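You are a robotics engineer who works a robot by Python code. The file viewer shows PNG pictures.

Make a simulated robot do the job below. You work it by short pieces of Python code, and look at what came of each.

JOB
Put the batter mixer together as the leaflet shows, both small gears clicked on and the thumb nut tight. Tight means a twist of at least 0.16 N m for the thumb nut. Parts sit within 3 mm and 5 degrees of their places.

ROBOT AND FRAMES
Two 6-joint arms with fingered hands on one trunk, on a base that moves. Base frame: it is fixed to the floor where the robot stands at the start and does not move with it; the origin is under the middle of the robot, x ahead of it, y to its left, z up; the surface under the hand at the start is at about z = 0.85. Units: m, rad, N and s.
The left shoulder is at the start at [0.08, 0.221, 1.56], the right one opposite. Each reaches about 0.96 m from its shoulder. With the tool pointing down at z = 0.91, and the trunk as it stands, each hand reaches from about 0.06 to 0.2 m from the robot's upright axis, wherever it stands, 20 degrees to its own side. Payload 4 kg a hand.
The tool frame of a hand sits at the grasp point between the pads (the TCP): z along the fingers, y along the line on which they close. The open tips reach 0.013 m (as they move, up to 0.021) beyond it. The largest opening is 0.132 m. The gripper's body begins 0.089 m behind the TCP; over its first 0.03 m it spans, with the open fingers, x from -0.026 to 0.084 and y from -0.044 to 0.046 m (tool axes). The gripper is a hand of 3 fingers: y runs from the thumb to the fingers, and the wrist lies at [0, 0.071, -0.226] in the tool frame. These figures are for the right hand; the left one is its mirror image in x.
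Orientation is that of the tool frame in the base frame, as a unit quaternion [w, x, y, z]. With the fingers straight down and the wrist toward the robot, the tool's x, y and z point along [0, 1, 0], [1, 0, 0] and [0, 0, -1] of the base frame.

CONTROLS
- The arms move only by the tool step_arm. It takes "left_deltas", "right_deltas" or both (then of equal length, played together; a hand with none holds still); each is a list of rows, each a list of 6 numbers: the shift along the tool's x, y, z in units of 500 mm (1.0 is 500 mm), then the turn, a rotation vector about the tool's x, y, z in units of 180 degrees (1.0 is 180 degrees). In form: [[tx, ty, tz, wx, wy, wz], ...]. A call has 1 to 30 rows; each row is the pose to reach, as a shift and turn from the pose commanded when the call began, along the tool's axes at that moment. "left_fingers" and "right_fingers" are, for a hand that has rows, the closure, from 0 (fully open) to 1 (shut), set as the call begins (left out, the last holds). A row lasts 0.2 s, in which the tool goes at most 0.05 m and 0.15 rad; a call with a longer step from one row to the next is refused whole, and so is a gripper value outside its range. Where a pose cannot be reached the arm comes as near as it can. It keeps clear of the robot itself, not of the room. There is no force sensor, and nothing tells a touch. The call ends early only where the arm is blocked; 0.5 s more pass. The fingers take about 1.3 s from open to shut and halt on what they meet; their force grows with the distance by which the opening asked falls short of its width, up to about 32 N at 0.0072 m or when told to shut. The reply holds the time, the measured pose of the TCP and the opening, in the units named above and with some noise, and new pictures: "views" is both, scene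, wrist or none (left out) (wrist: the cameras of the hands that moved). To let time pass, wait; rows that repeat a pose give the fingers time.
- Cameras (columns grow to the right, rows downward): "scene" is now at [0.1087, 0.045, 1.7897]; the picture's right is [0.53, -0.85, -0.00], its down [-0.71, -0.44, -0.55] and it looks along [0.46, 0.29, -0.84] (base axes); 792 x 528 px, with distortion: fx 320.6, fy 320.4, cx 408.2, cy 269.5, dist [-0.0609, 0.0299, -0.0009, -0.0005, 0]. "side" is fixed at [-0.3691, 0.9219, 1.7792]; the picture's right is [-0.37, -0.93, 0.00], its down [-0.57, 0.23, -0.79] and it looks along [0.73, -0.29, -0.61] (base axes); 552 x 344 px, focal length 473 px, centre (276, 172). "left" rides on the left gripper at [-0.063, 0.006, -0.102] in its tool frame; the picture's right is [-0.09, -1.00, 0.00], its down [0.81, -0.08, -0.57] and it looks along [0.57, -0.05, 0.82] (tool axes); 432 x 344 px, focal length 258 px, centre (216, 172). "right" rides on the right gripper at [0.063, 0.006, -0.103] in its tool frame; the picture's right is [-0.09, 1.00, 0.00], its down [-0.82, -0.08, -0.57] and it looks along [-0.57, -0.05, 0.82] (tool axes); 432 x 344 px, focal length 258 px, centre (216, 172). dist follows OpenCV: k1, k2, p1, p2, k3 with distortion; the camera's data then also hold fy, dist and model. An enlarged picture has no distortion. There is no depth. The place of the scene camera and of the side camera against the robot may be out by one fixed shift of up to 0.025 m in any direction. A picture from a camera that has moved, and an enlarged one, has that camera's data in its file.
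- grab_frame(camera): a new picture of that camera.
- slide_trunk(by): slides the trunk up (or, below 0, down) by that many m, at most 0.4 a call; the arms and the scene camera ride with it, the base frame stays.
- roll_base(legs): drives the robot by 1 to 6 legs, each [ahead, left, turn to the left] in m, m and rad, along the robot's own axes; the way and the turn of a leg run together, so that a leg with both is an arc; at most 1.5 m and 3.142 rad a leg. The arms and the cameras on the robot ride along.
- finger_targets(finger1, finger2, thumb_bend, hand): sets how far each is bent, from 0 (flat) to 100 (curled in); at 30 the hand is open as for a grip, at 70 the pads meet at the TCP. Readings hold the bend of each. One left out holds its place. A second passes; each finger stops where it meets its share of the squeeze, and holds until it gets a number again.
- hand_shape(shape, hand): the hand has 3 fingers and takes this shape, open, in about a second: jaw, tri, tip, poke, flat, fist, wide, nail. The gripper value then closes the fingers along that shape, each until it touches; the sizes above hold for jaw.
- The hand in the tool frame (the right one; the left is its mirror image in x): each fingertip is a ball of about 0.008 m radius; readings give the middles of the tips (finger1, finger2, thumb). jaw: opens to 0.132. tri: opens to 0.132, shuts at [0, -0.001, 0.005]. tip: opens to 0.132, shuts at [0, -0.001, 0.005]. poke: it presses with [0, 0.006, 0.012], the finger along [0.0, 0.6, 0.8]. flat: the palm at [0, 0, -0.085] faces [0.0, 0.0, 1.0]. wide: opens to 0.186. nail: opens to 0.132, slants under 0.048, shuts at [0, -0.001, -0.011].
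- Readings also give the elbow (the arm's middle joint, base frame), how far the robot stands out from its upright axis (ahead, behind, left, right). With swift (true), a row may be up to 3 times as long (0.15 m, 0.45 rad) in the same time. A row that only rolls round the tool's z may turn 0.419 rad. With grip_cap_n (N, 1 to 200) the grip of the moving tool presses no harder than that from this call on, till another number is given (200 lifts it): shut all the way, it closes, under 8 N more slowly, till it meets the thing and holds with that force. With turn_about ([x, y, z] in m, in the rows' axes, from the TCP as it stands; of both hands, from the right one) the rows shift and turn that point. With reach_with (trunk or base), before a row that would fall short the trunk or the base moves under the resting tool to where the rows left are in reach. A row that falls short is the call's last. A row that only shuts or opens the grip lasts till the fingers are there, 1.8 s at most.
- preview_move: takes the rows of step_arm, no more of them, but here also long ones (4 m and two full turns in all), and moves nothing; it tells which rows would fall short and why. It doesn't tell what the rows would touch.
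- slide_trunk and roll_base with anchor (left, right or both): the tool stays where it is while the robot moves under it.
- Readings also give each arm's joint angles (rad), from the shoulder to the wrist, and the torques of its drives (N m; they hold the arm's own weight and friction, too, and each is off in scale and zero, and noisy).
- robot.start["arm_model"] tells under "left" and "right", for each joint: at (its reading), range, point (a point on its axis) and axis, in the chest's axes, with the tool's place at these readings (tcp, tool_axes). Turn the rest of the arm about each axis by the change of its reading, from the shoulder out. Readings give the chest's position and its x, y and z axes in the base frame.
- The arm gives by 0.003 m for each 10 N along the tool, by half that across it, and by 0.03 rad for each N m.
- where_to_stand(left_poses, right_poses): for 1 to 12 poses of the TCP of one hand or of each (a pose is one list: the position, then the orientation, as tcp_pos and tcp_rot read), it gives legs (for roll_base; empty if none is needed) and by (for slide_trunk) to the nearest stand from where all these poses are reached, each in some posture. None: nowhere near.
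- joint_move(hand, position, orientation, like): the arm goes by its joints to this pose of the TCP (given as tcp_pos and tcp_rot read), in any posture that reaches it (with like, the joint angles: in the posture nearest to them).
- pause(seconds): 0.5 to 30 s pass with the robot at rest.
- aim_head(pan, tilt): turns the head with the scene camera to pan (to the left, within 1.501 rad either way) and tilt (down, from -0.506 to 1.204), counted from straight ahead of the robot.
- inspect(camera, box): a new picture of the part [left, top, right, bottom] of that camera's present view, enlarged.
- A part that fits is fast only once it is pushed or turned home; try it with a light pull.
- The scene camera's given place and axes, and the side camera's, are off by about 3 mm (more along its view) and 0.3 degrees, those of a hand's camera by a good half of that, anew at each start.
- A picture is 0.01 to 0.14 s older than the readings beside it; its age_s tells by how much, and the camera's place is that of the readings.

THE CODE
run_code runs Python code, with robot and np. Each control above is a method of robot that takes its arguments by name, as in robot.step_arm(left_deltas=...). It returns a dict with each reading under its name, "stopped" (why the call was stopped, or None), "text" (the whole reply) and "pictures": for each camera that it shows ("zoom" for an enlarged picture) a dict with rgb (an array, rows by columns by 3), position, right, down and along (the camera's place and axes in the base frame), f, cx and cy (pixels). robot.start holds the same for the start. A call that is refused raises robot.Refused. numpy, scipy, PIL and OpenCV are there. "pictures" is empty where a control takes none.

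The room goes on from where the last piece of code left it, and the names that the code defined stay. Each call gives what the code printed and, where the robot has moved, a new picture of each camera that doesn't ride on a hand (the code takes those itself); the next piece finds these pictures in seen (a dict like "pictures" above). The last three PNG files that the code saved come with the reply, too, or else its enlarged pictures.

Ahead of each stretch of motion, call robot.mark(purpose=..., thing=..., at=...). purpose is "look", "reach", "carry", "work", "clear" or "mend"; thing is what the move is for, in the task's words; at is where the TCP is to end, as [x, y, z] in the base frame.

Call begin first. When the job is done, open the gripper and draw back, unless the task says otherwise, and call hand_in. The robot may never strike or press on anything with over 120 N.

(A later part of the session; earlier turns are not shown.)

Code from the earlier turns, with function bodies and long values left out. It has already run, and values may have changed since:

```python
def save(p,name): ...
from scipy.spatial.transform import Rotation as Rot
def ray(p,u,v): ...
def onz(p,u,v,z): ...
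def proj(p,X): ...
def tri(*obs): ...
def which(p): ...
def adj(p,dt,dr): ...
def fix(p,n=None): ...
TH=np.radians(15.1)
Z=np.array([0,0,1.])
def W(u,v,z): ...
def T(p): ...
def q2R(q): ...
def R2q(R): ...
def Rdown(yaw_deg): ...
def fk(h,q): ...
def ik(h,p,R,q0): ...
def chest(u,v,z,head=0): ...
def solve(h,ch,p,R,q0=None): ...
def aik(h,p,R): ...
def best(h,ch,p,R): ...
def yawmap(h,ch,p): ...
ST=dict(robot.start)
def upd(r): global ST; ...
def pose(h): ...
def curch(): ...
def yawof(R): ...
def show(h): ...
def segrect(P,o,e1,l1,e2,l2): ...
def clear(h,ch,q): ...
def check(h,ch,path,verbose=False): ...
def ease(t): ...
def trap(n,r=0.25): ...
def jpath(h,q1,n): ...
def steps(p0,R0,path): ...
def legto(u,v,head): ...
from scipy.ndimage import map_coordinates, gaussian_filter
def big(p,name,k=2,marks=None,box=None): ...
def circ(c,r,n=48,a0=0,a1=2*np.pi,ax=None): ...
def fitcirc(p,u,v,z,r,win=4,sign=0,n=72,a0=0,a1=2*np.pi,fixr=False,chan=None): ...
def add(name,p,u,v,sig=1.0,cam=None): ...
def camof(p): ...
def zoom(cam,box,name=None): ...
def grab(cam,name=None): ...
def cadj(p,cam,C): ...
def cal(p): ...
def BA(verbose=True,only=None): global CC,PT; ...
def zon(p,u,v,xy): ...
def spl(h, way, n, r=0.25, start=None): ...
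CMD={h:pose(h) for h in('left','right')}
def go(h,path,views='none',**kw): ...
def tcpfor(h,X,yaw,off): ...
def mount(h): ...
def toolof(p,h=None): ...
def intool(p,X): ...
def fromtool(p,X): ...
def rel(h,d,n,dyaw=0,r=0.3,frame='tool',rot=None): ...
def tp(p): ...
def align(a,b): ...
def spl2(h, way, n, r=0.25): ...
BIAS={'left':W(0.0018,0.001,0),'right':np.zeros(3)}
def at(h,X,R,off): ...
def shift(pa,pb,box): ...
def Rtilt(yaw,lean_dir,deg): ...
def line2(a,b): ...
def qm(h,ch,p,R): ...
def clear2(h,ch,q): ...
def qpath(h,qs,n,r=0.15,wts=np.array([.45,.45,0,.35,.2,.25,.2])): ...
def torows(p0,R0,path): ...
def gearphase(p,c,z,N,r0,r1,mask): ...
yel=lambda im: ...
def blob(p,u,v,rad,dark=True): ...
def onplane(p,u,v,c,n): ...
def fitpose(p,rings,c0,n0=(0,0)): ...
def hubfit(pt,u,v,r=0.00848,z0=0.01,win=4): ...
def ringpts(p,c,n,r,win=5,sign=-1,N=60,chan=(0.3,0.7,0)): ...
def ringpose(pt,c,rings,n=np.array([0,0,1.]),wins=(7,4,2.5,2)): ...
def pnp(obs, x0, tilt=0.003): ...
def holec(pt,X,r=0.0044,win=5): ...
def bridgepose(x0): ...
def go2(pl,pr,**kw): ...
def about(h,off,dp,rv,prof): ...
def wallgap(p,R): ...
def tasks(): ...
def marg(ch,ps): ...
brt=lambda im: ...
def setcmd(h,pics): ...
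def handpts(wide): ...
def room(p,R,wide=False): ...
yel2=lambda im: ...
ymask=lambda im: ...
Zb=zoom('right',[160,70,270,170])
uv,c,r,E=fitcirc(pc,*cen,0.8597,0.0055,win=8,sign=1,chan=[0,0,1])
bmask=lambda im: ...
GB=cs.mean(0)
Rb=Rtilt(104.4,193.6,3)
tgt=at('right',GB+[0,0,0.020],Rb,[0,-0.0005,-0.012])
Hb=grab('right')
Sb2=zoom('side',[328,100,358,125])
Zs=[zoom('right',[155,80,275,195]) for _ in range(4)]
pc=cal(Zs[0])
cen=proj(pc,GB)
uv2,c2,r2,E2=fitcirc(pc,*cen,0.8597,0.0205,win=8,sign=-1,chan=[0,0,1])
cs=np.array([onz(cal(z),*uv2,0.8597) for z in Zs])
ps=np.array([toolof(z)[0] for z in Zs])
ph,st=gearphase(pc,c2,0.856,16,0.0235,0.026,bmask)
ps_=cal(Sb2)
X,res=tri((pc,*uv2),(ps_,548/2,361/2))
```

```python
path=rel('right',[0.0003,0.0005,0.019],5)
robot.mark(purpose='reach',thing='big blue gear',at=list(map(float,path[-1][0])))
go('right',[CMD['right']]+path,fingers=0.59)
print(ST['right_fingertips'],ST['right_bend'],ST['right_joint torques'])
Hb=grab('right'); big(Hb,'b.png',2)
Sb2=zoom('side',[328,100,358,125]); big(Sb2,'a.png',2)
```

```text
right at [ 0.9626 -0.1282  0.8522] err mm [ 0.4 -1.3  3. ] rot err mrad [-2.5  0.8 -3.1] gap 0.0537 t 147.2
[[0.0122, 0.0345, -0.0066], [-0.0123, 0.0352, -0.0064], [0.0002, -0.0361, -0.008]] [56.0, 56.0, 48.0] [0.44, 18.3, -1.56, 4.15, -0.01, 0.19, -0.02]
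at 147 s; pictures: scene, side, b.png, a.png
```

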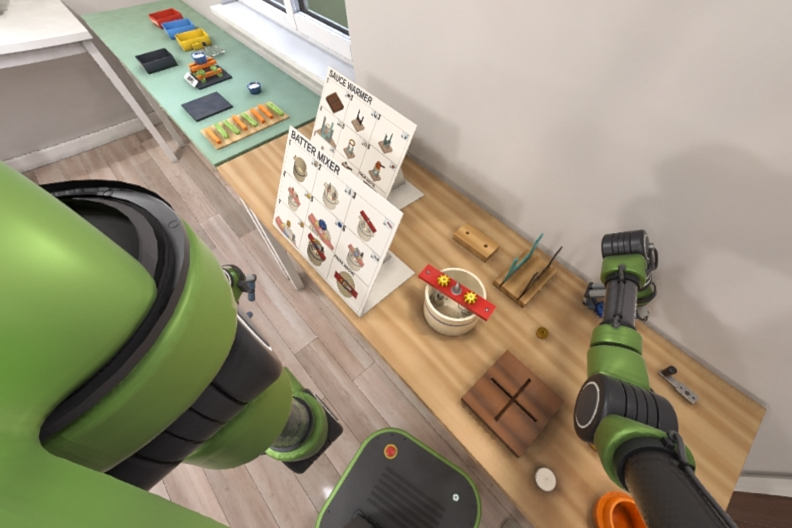

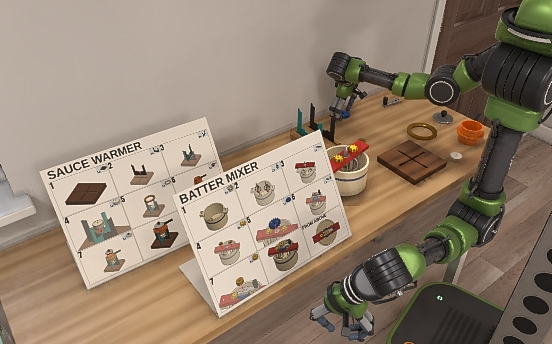

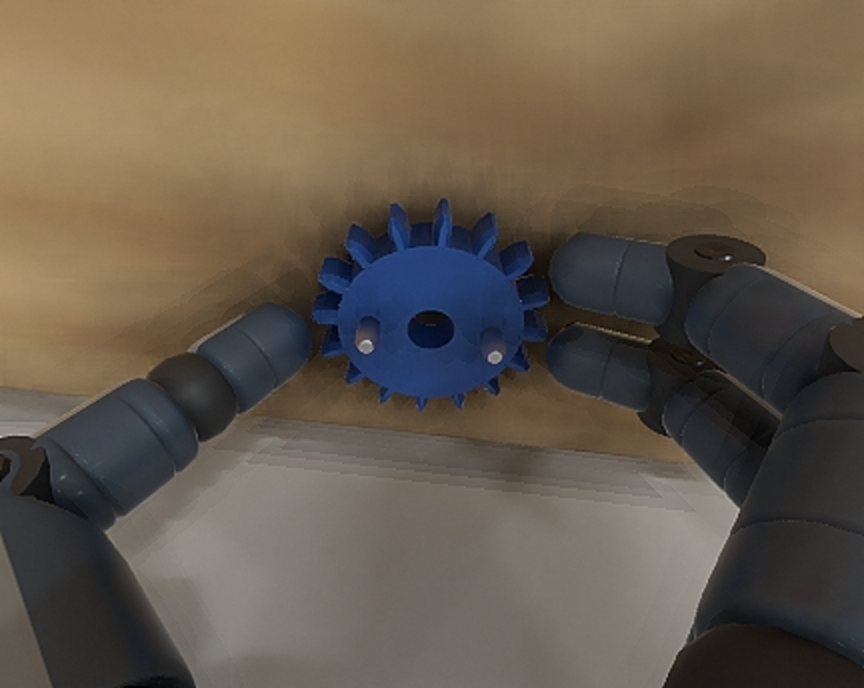

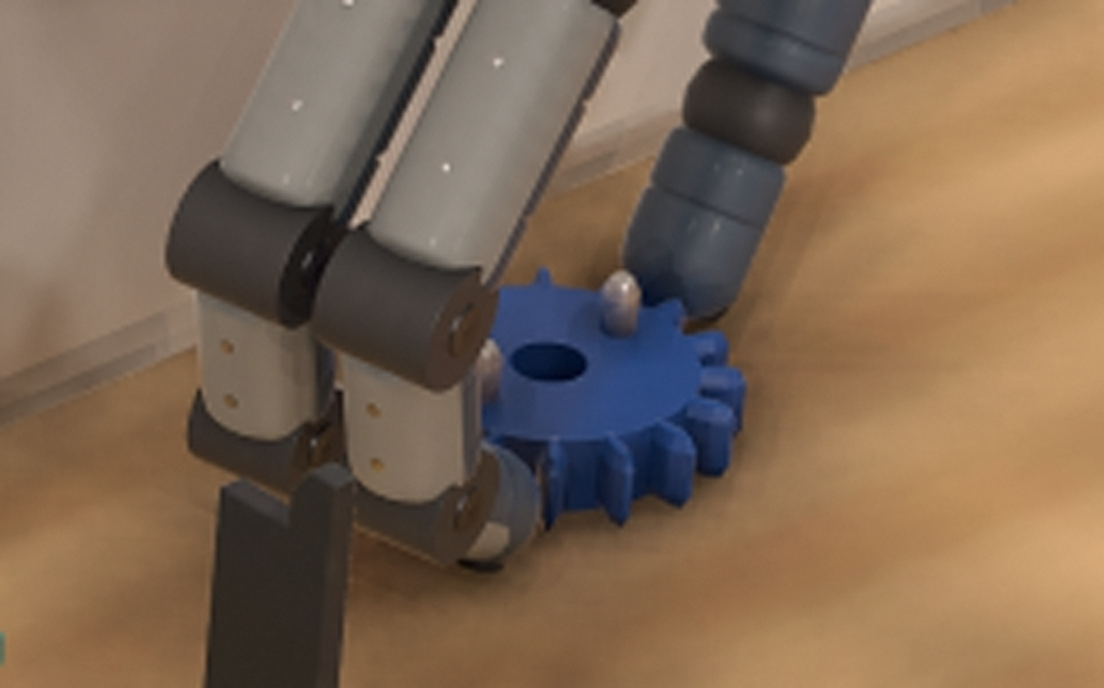

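```python
path=rel('right',[0,0,0.003],2); path=path+[path[-1]]*3
go('right',path,fingers=1.0,grip_cap_n=5)
print(ST['right_fingertips'],ST['right_bend'],ST['right_joint torques'])
Hb=grab('right'); big(Hb,'b.png',2)
Sb2=zoom('side',[328,100,358,125]); big(Sb2,'a.png',2)
```

```text
right at [ 0.9649 -0.1281  0.8475] err mm [ 2.5 -1.2  1.3] rot err mrad [-4.5 -1.1 -3.2] gap 0.0447 t 148.5
[[0.0119, 0.0305, -0.0113], [-0.0118, 0.0294, -0.0107], [-0.0002, -0.032, -0.0119]] [60.0, 61.0, 48.0] [0.72, 19.51, -1.28, 6.1, -0.02, -0.08, -0.18]
at 149 s; pictures: scene, side, b.png, a.png
```

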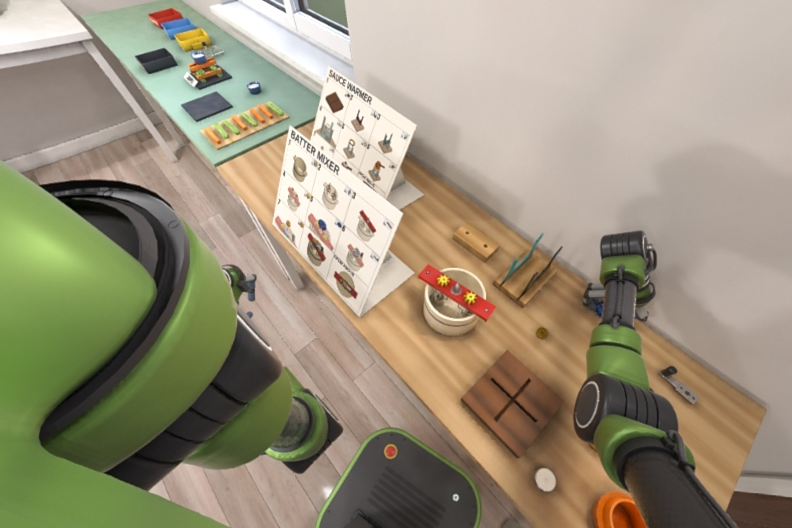

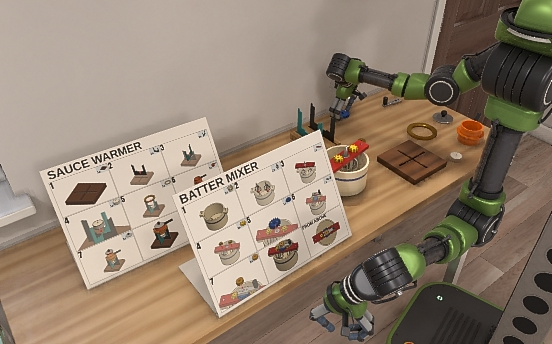

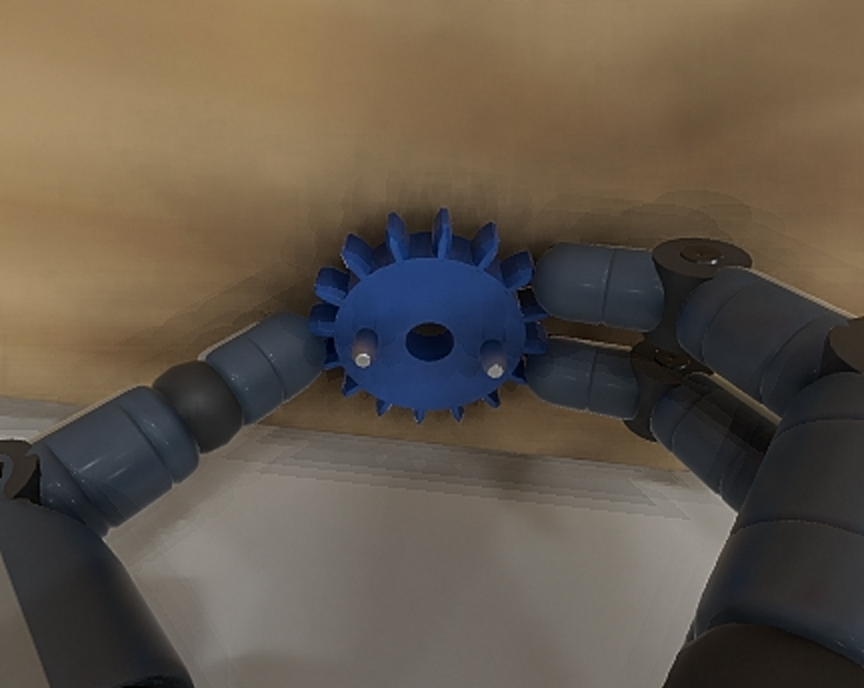

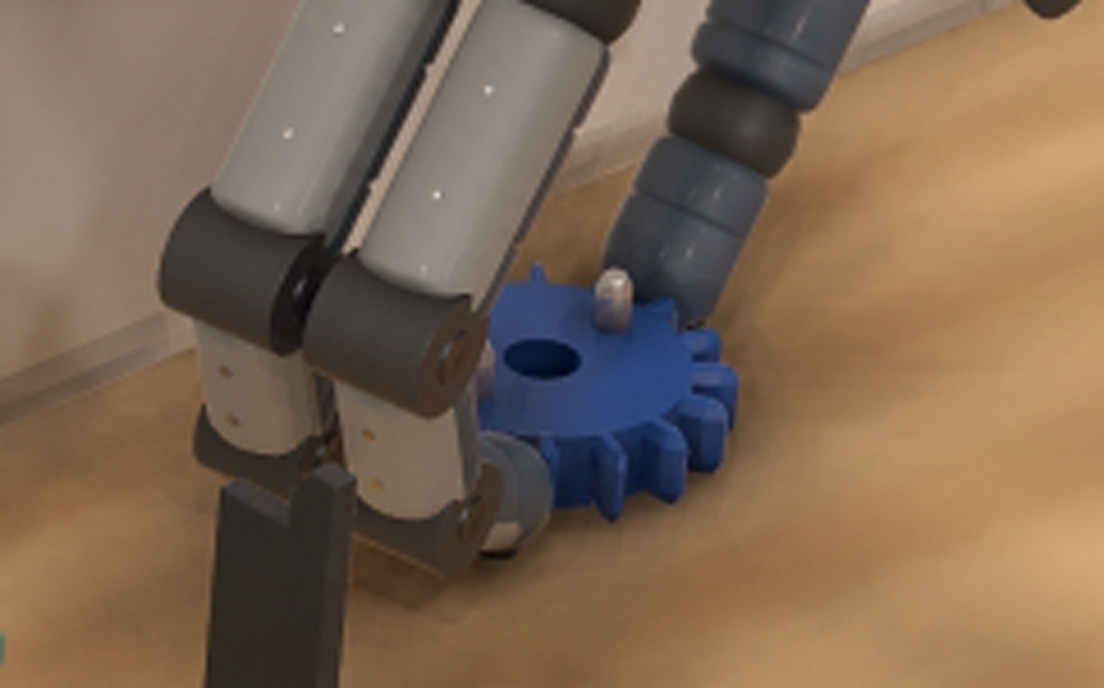

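```python
p0,R0=CMD['right']
robot.mark(purpose='carry',thing='big blue gear',at=list(map(float,W(0.674,0.1433,0.951))))
path=[(p0+[0,0,0.008*(i+1)],R0) for i in range(3)]+[(p0+W(-0.006,0,0.036),R0),(p0+W(-0.016,0,0.048),R0),(p0+W(-0.024,0,0.055),R0)]
go('right',path)
print(ST['right_fingertips'],ST['right_bend'])
Hb=grab('right'); big(Hb,'b.png',2)
Zg=zoom('right',[150,95,280,215]); big(Zg,'a.png',2)
Sg=zoom('side',[322,90,358,120]); big(Sg,'c.png',2)
```

```text
right at [ 0.9383 -0.1274  0.9009] err mm [-0.1 -0.6 -0.3] rot err mrad [-2.5  0.8 -3.1] gap 0.044 t 150.2
[[0.0119, 0.0305, -0.0113], [-0.0118, 0.0294, -0.0107], [-0.0002, -0.032, -0.0119]] [60.0, 61.0, 48.0]
at 150 s; pictures: scene, side, b.png, a.png, c.png
```

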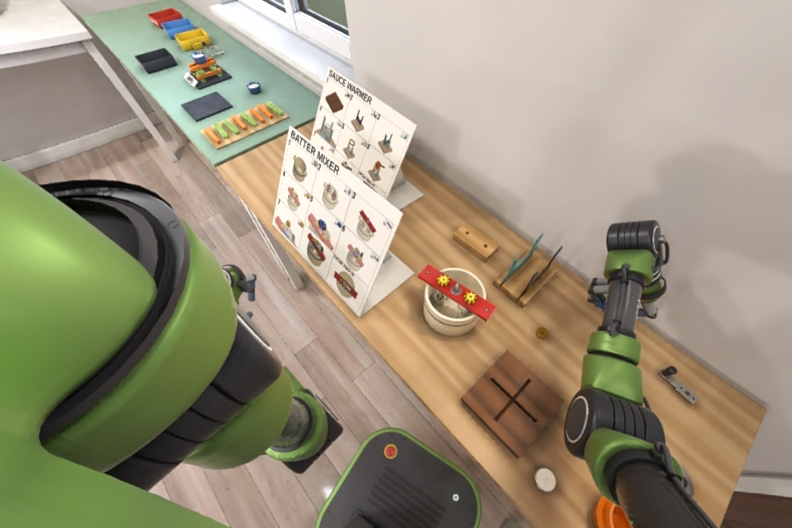

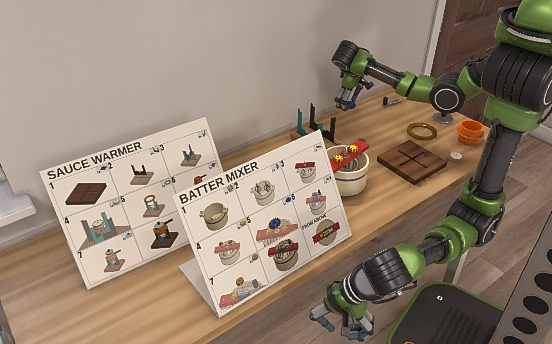

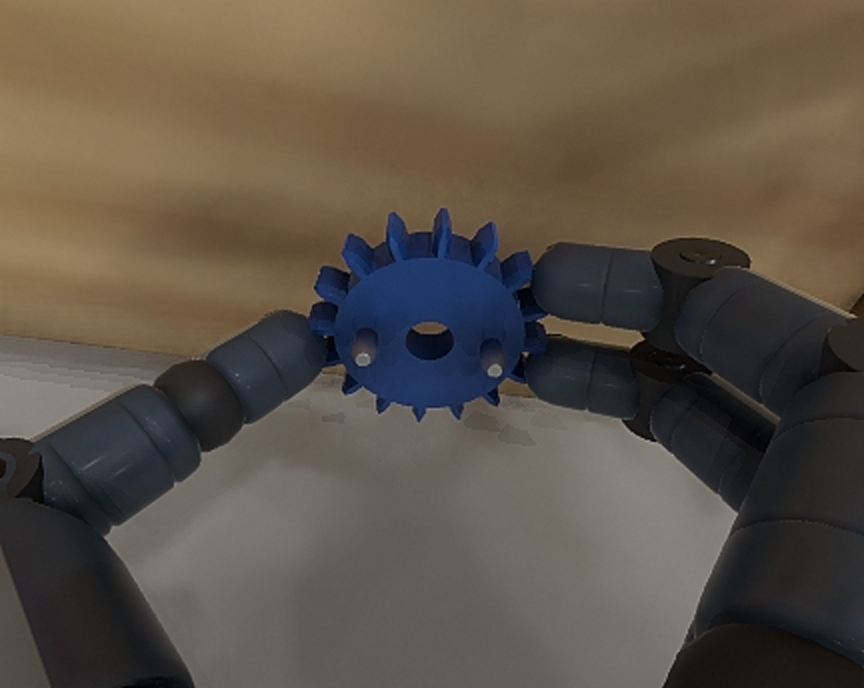

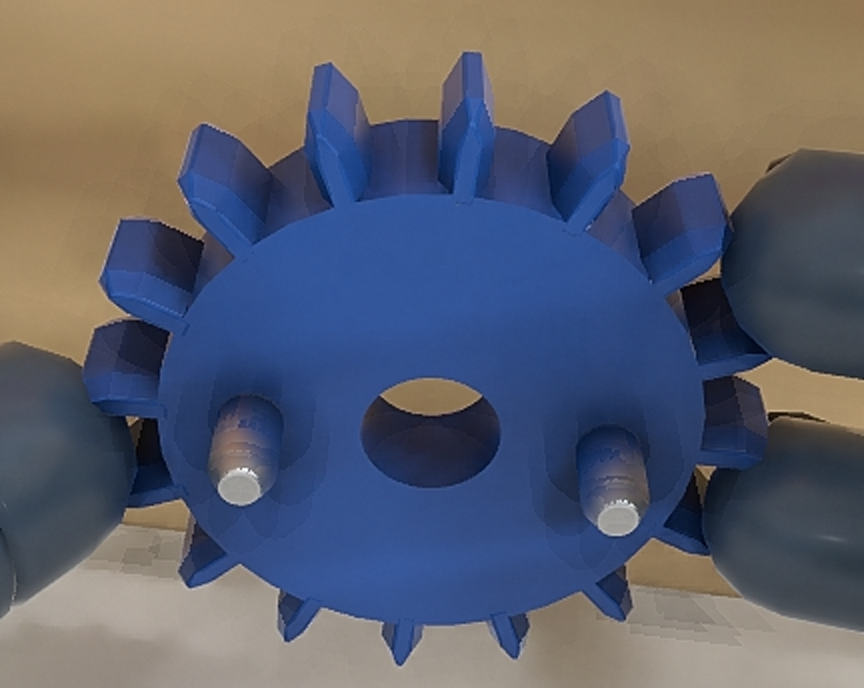

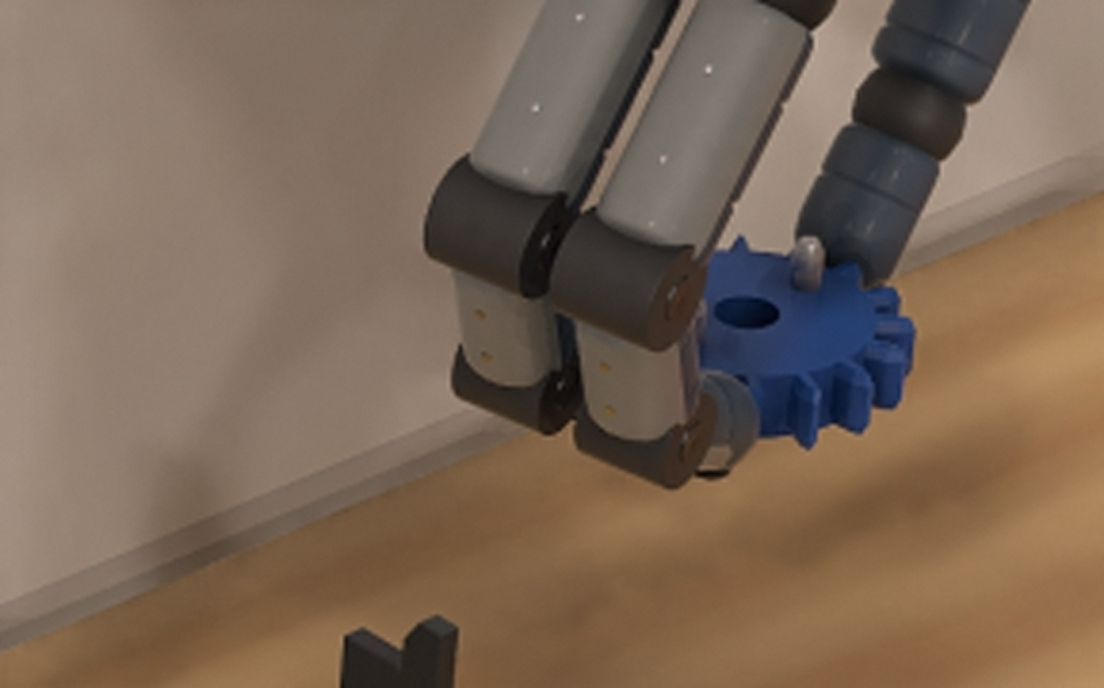

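```python
pt=tp(Zg)
c0=onz(pt,430/2,432/2,-0.0125); print(c0)
BR=[(0.0204,0),(0.00526,0)]
def ringpts2(pt,c,n,r,w,sg,N=96):
    im=np.asarray(pt['rgb']).astype(float); G3=[gaussian_filter(im[...,k],0.7) for k in range(3)]
    P=proj(pt,circ(c,r,N,ax=n)); Q=proj(pt,circ(c,r*1.02,N,ax=n)); Nn=Q-P; Nn/=np.linalg.norm(Nn,axis=1)[:,None]
    t=np.arange(-w,w+.01,.125); S=P[:,None,:]+t[None,:,None]*Nn[:,None,:]
    G=sum(np.gradient(map_coordinates(g,[S[...,1]-.5,S[...,0]-.5],order=3,mode='nearest'),axis=1)**2 for g in G3)
    j=G.argmax(1); ok=(j>0)&(j<len(t)-1)&(G.max(1)>0.15*np.median(G.max(1)))
    return S[np.arange(N),j][ok]
def ringpose2(pt,c,rings,n=np.array([0,0,1.]),wins=(7,4,2.5,2)):
    global ringpts
    old=ringpts; ringpts=ringpts2
    try: return ringpose(pt,c,rings,n,wins)
    finally: ringpts=old
for k in range(3):
    z=zoom('right',[150,95,280,215]); c,n,cost=ringpose2(tp(z),c0,BR); print(np.round(c*1000,2),np.round(n,4),cost)
big(z,'a.png',2,marks=[proj(pt,circ(c,0.0204,ax=n)),proj(pt,circ(c,0.00526,ax=n))])
p1=onplane(pt,240/2,487/2,c-n*0.0075,n); p2=onplane(pt,618/2,519/2,c-n*0.0075,n); print(p1,p2,(p1+p2)/2-(c-n*0.0075),np.linalg.norm(p1-p2))
Rc_=toolof(Zg)[1]; print('gear normal world',T(Rc_@n),'pin dir',np.degrees(np.arctan2(*T(Rc_@(p2-p1))[1::-1])),yawof(Rc_))
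```

```text
[ 0.0008  0.0005 -0.0125]
[ -0.53   0.44 -10.93] [0.0619 0.006  0.9981] 8.1
[ -0.52   0.44 -10.94] [0.0619 0.0059 0.9981] 8.1
[ -0.51   0.44 -10.95] [0.0622 0.0061 0.998 ] 7.8
[ 0.0014 -0.0129 -0.0185] [-0.0039  0.0137 -0.0183] [-0.0003 -0.      0.    ] 0.02705551778174159
gear normal world [-0.0135  0.0018 -0.9999] pin dir 92.87298186643751 104.32077655023566
at 150 s; pictures: a.png
```

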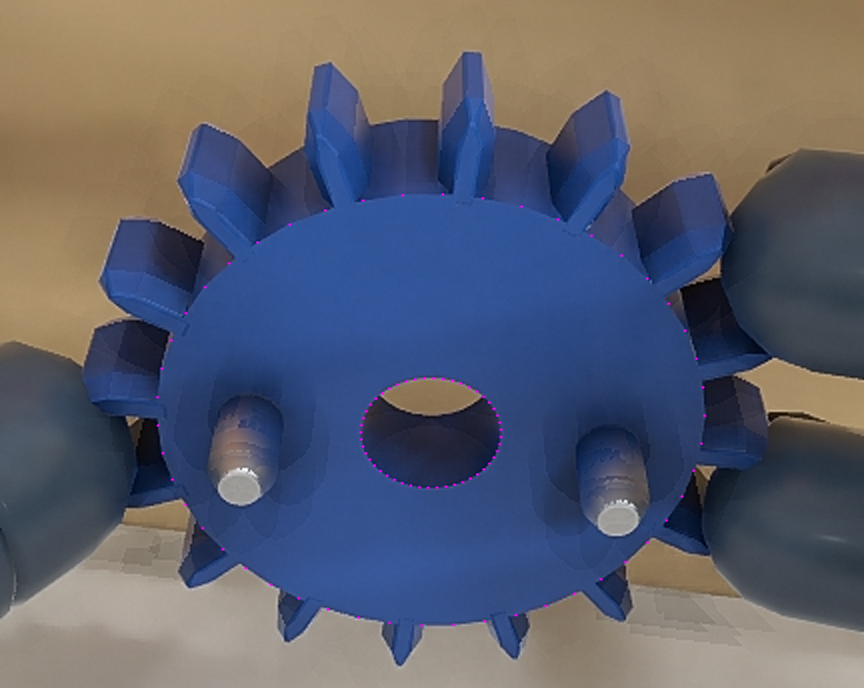

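```python
BR=[(0.0205,0),(0.00528,0)]
cg,ng,cost=ringpose2(tp(z),c0,BR); print(np.round(cg*1000,2),ng,cost)
Rc_=Rot.from_matrix([toolof(q)[1] for q in (Zg,z,Hb)]).mean().as_matrix()
pd=np.degrees(np.arctan2(*T(Rc_@(p2-p1))[1::-1]))
Rp=Rot.from_euler('z',np.radians(99.35-pd)).as_matrix()@align(Rc_@ng,-Z)@Rc_
print(yawof(Rp),T(Rp[:,2]))
POST=W(0.6745,0.1433,0)
c_,Rch=curch(); print(T(c_))
for dz in [0.10,0.15,0.18,0.21]:
    ch=(c_+[0,0,dz],Rch); out=[]
    for zt in (1.02,1.003,0.972):
        p=POST+[0,0,zt]-Rp@cg; m,q=best('right',ch,p,Rp); out.append((round(m,2),np.round(q,2)))
    print(dz,[o[0] for o in out],out[1][1],clear('right',ch,q))
```

```text
[ -0.82   0.41 -10.51] [0.0621 0.0061 0.998 ] 8.6
110.79521746044387 [ 0.0603  0.0164 -0.998 ]
[ 0.2499 -0.1155  1.3674]
0.1 [np.float64(-0.21), np.float64(-0.18), np.float64(-0.11)] [-0.84  0.57  0.    1.25 -0.67 -2.18 -1.09] {'leaf': 0.045086819009342166, 'leaf2': 0.31053184349466334, 'wall': 0.28843471131532766}
0.15 [np.float64(-0.1), np.float64(-0.06), np.float64(0.01)] [-0.84  0.56  0.    1.12 -0.62 -2.07 -0.99] {'leaf': 0.04516540565511214, 'leaf2': 0.3105997933082857, 'wall': 0.28833612158530536}
0.18 [np.float64(-0.03), np.float64(0.01), np.float64(0.1)] [-0.84  0.56  0.    1.02 -0.59 -2.   -0.94] {'leaf': 0.04521261732925751, 'leaf2': 0.3106404699091409, 'wall': 0.2882768336946932}
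0.21 [np.float64(0.05), np.float64(0.09), np.float64(0.2)] [-0.84  0.58  0.    0.9  -0.57 -1.91 -0.88] {'leaf': 0.045260073896706624, 'leaf2': 0.31068139154030017, 'wall': 0.2882174941336257}
at 150 s; pictures: none, as the robot has not moved
```

```python
ch=(c_+[0,0,0.21],Rch)
sd=cal(seen['side']) if 'cam' in seen['side'] else cal({**seen['side'],'cam':'side'})
print('post px',proj(sd,POST+[0,0,0.97]))
pl,Rl=pose('left')
for nm,dz in (('ride',0.21),('anchor',0.0)):
    m,q=best('left',ch,pl+[0,0,dz],Rl); print(nm,m)
    if q is not None:
        p,R,pts,_=fk('left',q)
        for k in (1,3,5):
            X=Rch@pts[k]+ch[0]; print('  ',k,np.round(proj(sd,X)),round(0.06*473/((X-sd['position'])@sd['along'])))
sv=CMD['right']; CMD['right']=(sv[0]+[0,0,0.21],sv[1])
hov=POST+[0,0,1.008]-Rp@cg
way=[(W(0.85,-0.045,1.045),None),(W(0.73,0.09,1.012),Rp),(hov,Rp)]
path=spl2('right',way,14); print(steps(*CMD['right'],path),check('right',ch,path,True))
CMD['right']=sv
```

```text
post px [346.2164 149.9754]
ride 0.5146263157935931
   1 [571. -47.] 37
   3 [501. 147.] 29
   5 [406. 187.] 37
anchor 0.5157127636593122
   1 [571. -47.] 37
   3 [495. 150.] 29
   5 [387. 271.] 31
[ 0.9332 -0.1225  1.1063] 104 [-0.18  0.59  0.    1.22 -0.72 -1.84 -1.54] 0.17
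[ 0.9213 -0.1122  1.0953] 104 [-0.21  0.57  0.    1.22 -0.72 -1.84 -1.51] 0.16
[ 0.9028 -0.0957  1.0791] 104 [-0.25  0.54  0.    1.23 -0.72 -1.85 -1.46] 0.16
[ 0.8795 -0.0739  1.0613] 104 [-0.3   0.5   0.    1.23 -0.71 -1.86 -1.4 ] 0.15
[ 0.8561 -0.0511  1.0477] 104 [-0.36  0.48  0.    1.22 -0.7  -1.88 -1.34] 0.13
[ 0.8328 -0.0269  1.0385] 105 [-0.42  0.47  0.    1.22 -0.69 -1.89 -1.29] 0.12
[ 0.8097 -0.0008  1.0314] 107 [-0.49  0.46  0.    1.21 -0.68 -1.9  -1.24] 0.1
[0.7867 0.0264 1.0256] 108 [-0.55  0.46  0.    1.19 -0.67 -1.92 -1.19] 0.09
[0.7633 0.0537 1.0202] 109 [-0.62  0.48  0.    1.15 -0.66 -1.92 -1.14] 0.08
[0.7393 0.0803 1.0144] 110 [-0.68  0.49  0.    1.11 -0.64 -1.93 -1.08] 0.08
[0.7143 0.1056 1.0078] 111 [-0.75  0.52  0.    1.05 -0.62 -1.93 -1.01] 0.08
[0.6938 0.1251 1.0025] 111 [-0.8   0.55  0.    0.99 -0.59 -1.93 -0.95] 0.08
[0.6804 0.1374 0.999 ] 111 [-0.83  0.57  0.    0.94 -0.58 -1.93 -0.91] 0.08
[0.6745 0.1428 0.9975] 111 [-0.84  0.57  0.    0.92 -0.57 -1.93 -0.89] 0.08
(np.float64(0.03652090913848448), 0.021932532571866156) (np.float64(0.075), {'leaf': 0.072, 'leaf2': 0.319, 'wall': 0.029})
at 150 s; pictures: none, as the robot has not moved
```

```python
robot.mark(purpose='carry',thing='big blue gear',at=list(map(float,POST+[0,0,0.972]-Rp@cg)))
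z0=ST['chest position'][2]
upd(robot.slide_trunk(by=0.21)); dz=ST['chest position'][2]-z0; print(dz); show('right')
for h in ('left','right'): CMD[h]=(CMD[h][0]+[0,0,0.21],CMD[h][1])
print(T(pose('right')[0]-CMD['right'][0]))
hov=POST+[0,0,1.008]-Rp@cg
way=[(W(0.85,-0.045,1.045),None),(W(0.73,0.09,1.012),Rp),(hov,Rp)]
go('right',spl2('right',way,14))
Hb=grab('right'); big(Hb,'b.png',2)
Sg=zoom('side',[325,125,375,170]); big(Sg,'a.png',2)
print(ST['chest position'])
```

```text
0.2088000000000001
right T [ 0.9392 -0.1272  1.1096] yaw 104.33 z-axis [ 0.0481  0.0117 -0.9988] gap 0.044 q [-0.17  0.59  0.    1.24 -0.73 -1.85 -1.57]
[ 0.0008 -0.0003 -0.0016]
right at [0.6756 0.1421 0.9965] err mm [ 1.1 -0.7 -1. ] rot err mrad [-1.2 -1.  -4.1] gap 0.0442 t 156.7
[0.2702, -0.0462, 1.5761]
at 157 s; pictures: scene, side, b.png, a.png
```

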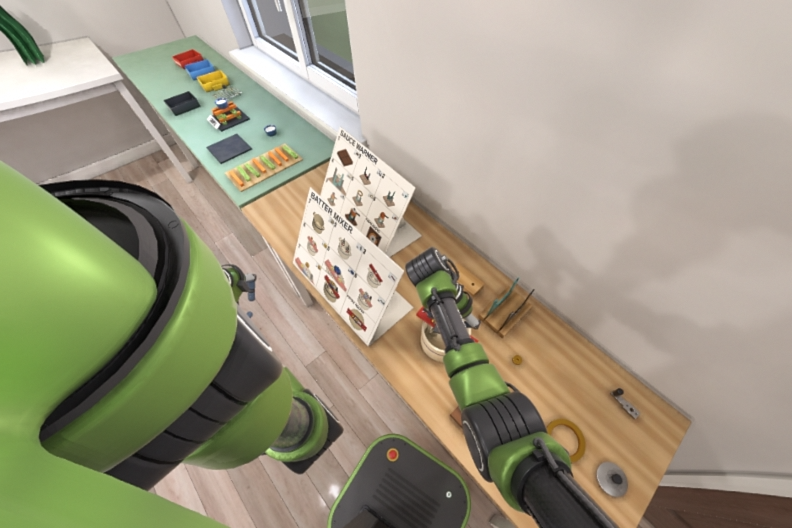

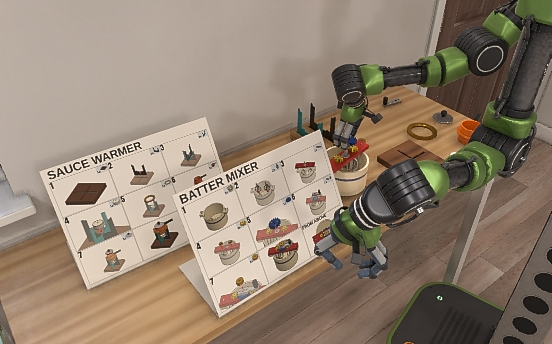

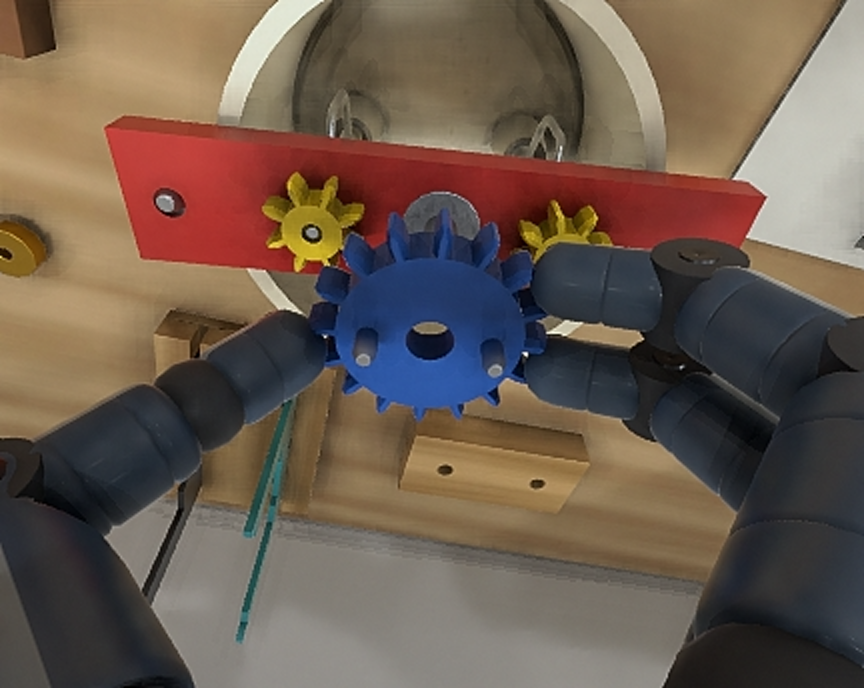

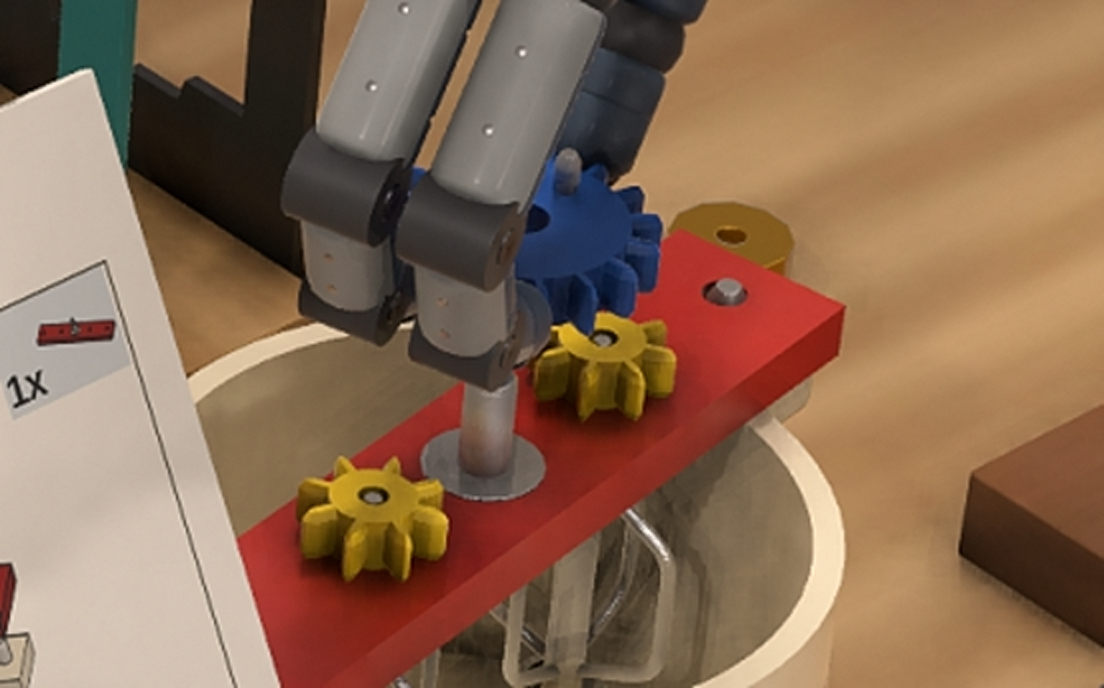

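```python
Zw=[zoom('right',[130,75,310,215]) for _ in range(4)]
big(Zw[0],'b.png',2)
sc=cal(Sg)
uvw,cw,rw,E=fitcirc(sc,484/2,466/2,0.9504,0.0105,win=5); print('washer side',uvw,T(cw),rw)
uvR,cR,rR,E2=fitcirc(sc,603/2,339/2,0.9618,0.003,win=3,sign=1); print(uvR,T(cR),rR)
uvL,cL,rL,E3=fitcirc(sc,374/2,496/2,0.9618,0.003,win=3,sign=1); print(uvL,T(cL),rL, T((cR+cL)/2))
big(Sg,'a.png',2,marks=[E,E2,E3])
pc=cal(Zw[0]); print(proj(pc,cw),proj(pc,cR),proj(pc,cL))
```

```text
washer side [241.3283 231.8826] [0.6751 0.1433 0.9504] 0.01204033927444441
[301.4637 169.3249] [0.6803 0.1077 0.9618] 0.0029043398600494424
[186.6344 248.1258] [0.6691 0.1788 0.9618] 0.0029718775596158133 [0.6747 0.1432 0.9618]
[208.306   94.0814] [53.9616 97.5338] [357.3838 129.7829]
at 157 s; pictures: b.png, a.png
```

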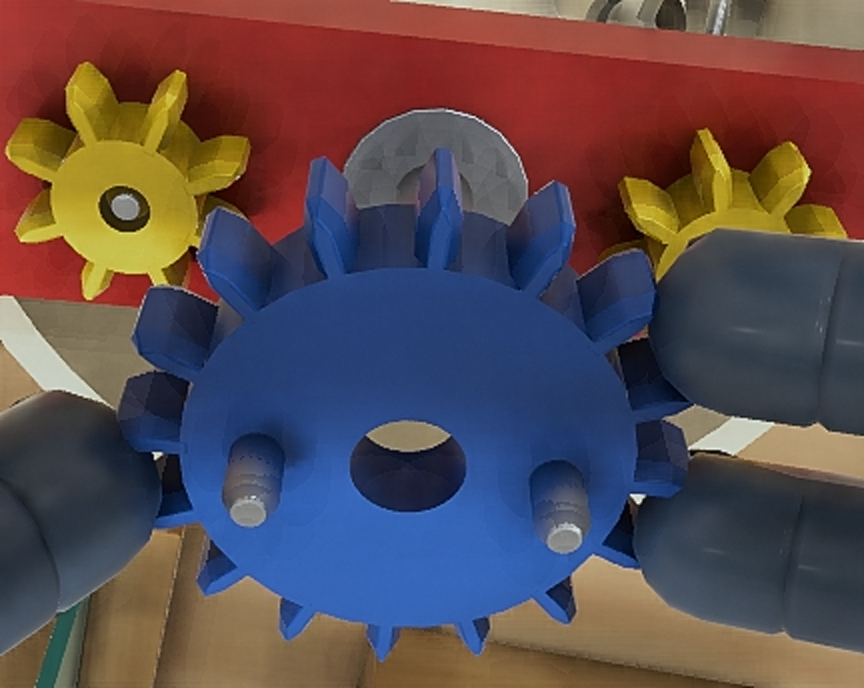

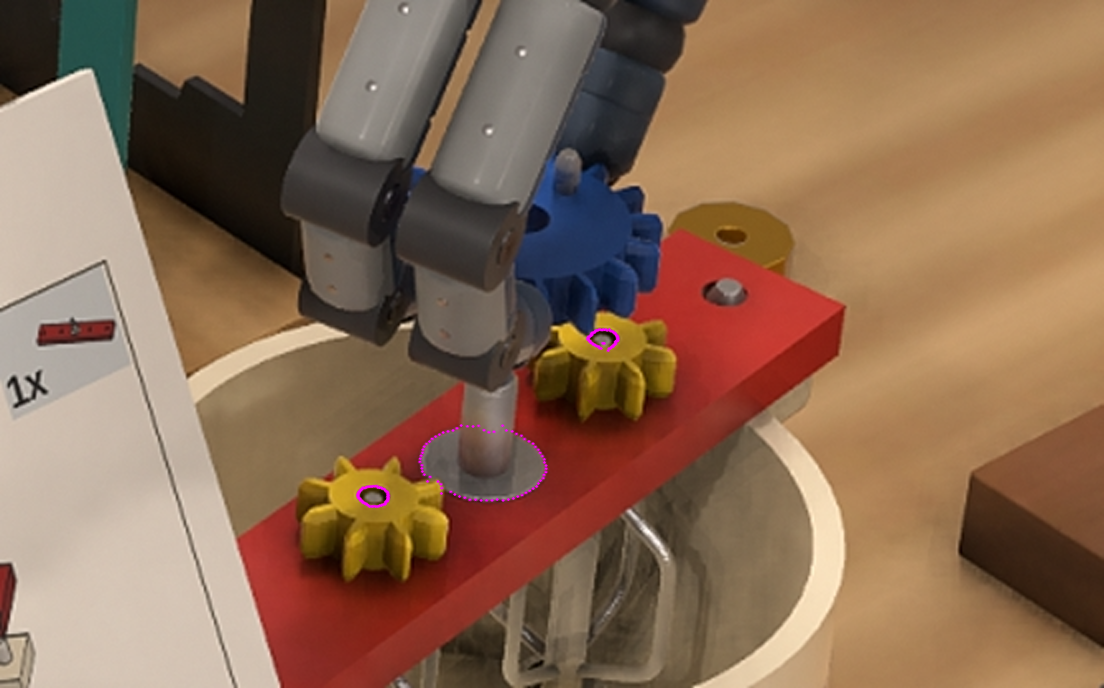

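```python
def meanpic(Zs):
    q=dict(Zs[0]); q['position']=np.mean([z['position'] for z in Zs],0)
    M=Rot.from_matrix([np.linalg.svd(np.stack([z['right'],z['down'],z['along']],1))[0]@np.linalg.svd(np.stack([z['right'],z['down'],z['along']],1))[2] for z in Zs]).mean().as_matrix()
    q['right'],q['down'],q['along']=M.T; q['rgb']=np.mean([np.asarray(z['rgb']).astype(float) for z in Zs],0); return q
Zm=meanpic(Zw); pc=cal(Zm); pt=tp(Zm); t_,R_=toolof(Zm)
cg2,ng2,cost=ringpose2(pt,cg,BR,ng); print(cg2*1000,ng2,cost,'world normal',T(R_@ng2))
uvh,ch_,rh,E=fitcirc(pc,125/2,204/2,0.9618,0.00848,win=4,sign=-1); print('gearR hand',uvh,T(ch_),rh)
uvw2,cw2,rw2,E2=fitcirc(pc,436/2,190/2,0.9504,0.012,win=6,sign=-1,a0=TH+np.radians(110),a1=TH+np.radians(290),chan=[0,.5,.5],fixr=True); print('washer hand',uvw2,T(cw2),rw2)
big(Zm,'a.png',2,marks=[E,E2])
XR,res=tri((pc,*uvh),(sc,*uvR)); print('gR tri',T(XR),res)
XW,res=tri((pc,*uvw2),(sc,*uvw)); print('washer tri',T(XW),res)
Xp,res=tri((pc,249/2,510/2),(sc,569/2,154/2)); print('pin tri',T(Xp),res)
G=t_+R_@cg2; print('gear centre (hand cam)',T(G),'pin1 via hand',T(t_+R_@onplane(pt,249/2,510/2,cg2-ng2*0.0075,ng2)))
print('tool',T(t_),'cmd',T(CMD['right'][0]))
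```

```text
[ -0.9306   0.4974 -10.3747] [0.0663 0.0071 0.9978] 10.7 world normal [-0.0065 -0.0023 -1.    ]
gearR hand [ 62.2349 104.851 ] [0.6816 0.1098 0.9618] 0.008523565255172847
washer hand [216.8809 100.2753] [0.6761 0.1459 0.9504] 0.012
gR tri [0.6796 0.1097 0.9636] [0.0009, 0.0009]
washer tri [0.6744 0.1453 0.9522] [0.0009, 0.0009]
pin tri [0.6753 0.1292 1.0162] [0.0004, 0.0004]
gear centre (hand cam) [0.6757 0.1427 1.0063] pin1 via hand [0.678  0.1294 1.0138]
tool [0.6756 0.1421 0.9959] cmd [0.6745 0.1428 0.9975]
at 157 s; pictures: a.png
```

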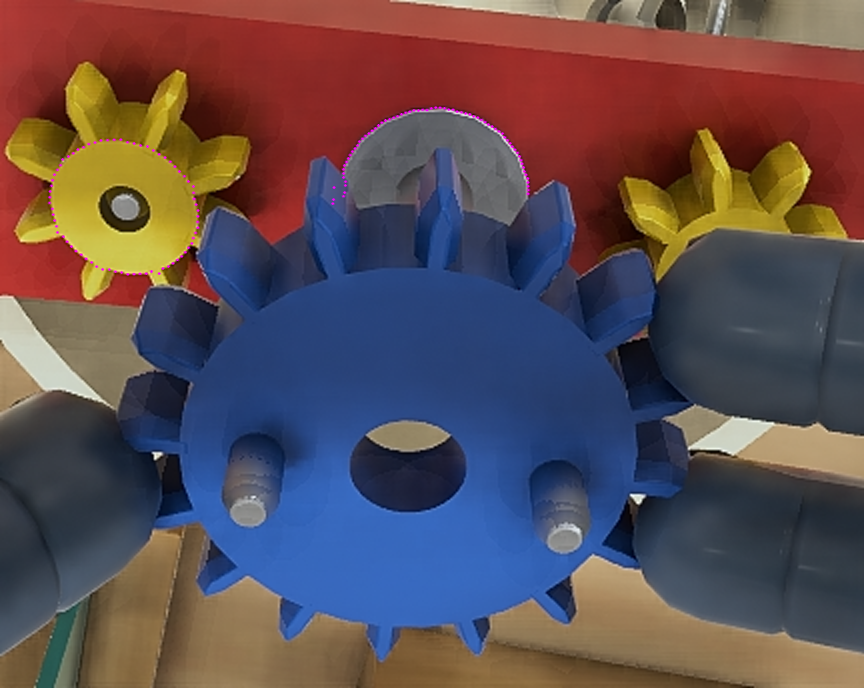

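```python
p0,R0=CMD['right']; d=W(0.0007,0.003,0)
path=[(p0+d*s+[0,0,-zz],R0) for s,zz in [(0.5,0.002),(1,0.006),(1,0.011),(1,0.016),(1,0.020),(1,0.0215)]]
go('right',path)
Zw=[zoom('right',[150,110,280,215]) for _ in range(3)]; Zm=meanpic(Zw); big(Zm,'b.png',2)
Sg=zoom('side',[325,125,375,170]); big(Sg,'a.png',2)
Hb=grab('right'); big(Hb,'c.png',2)
```

```text
right at [0.6755 0.1463 0.9753] err mm [ 0.3  0.5 -0.7] rot err mrad [-1.2 -1.  -4.1] gap 0.0442 t 158.2
at 158 s; pictures: scene, side, b.png, a.png, c.png
```

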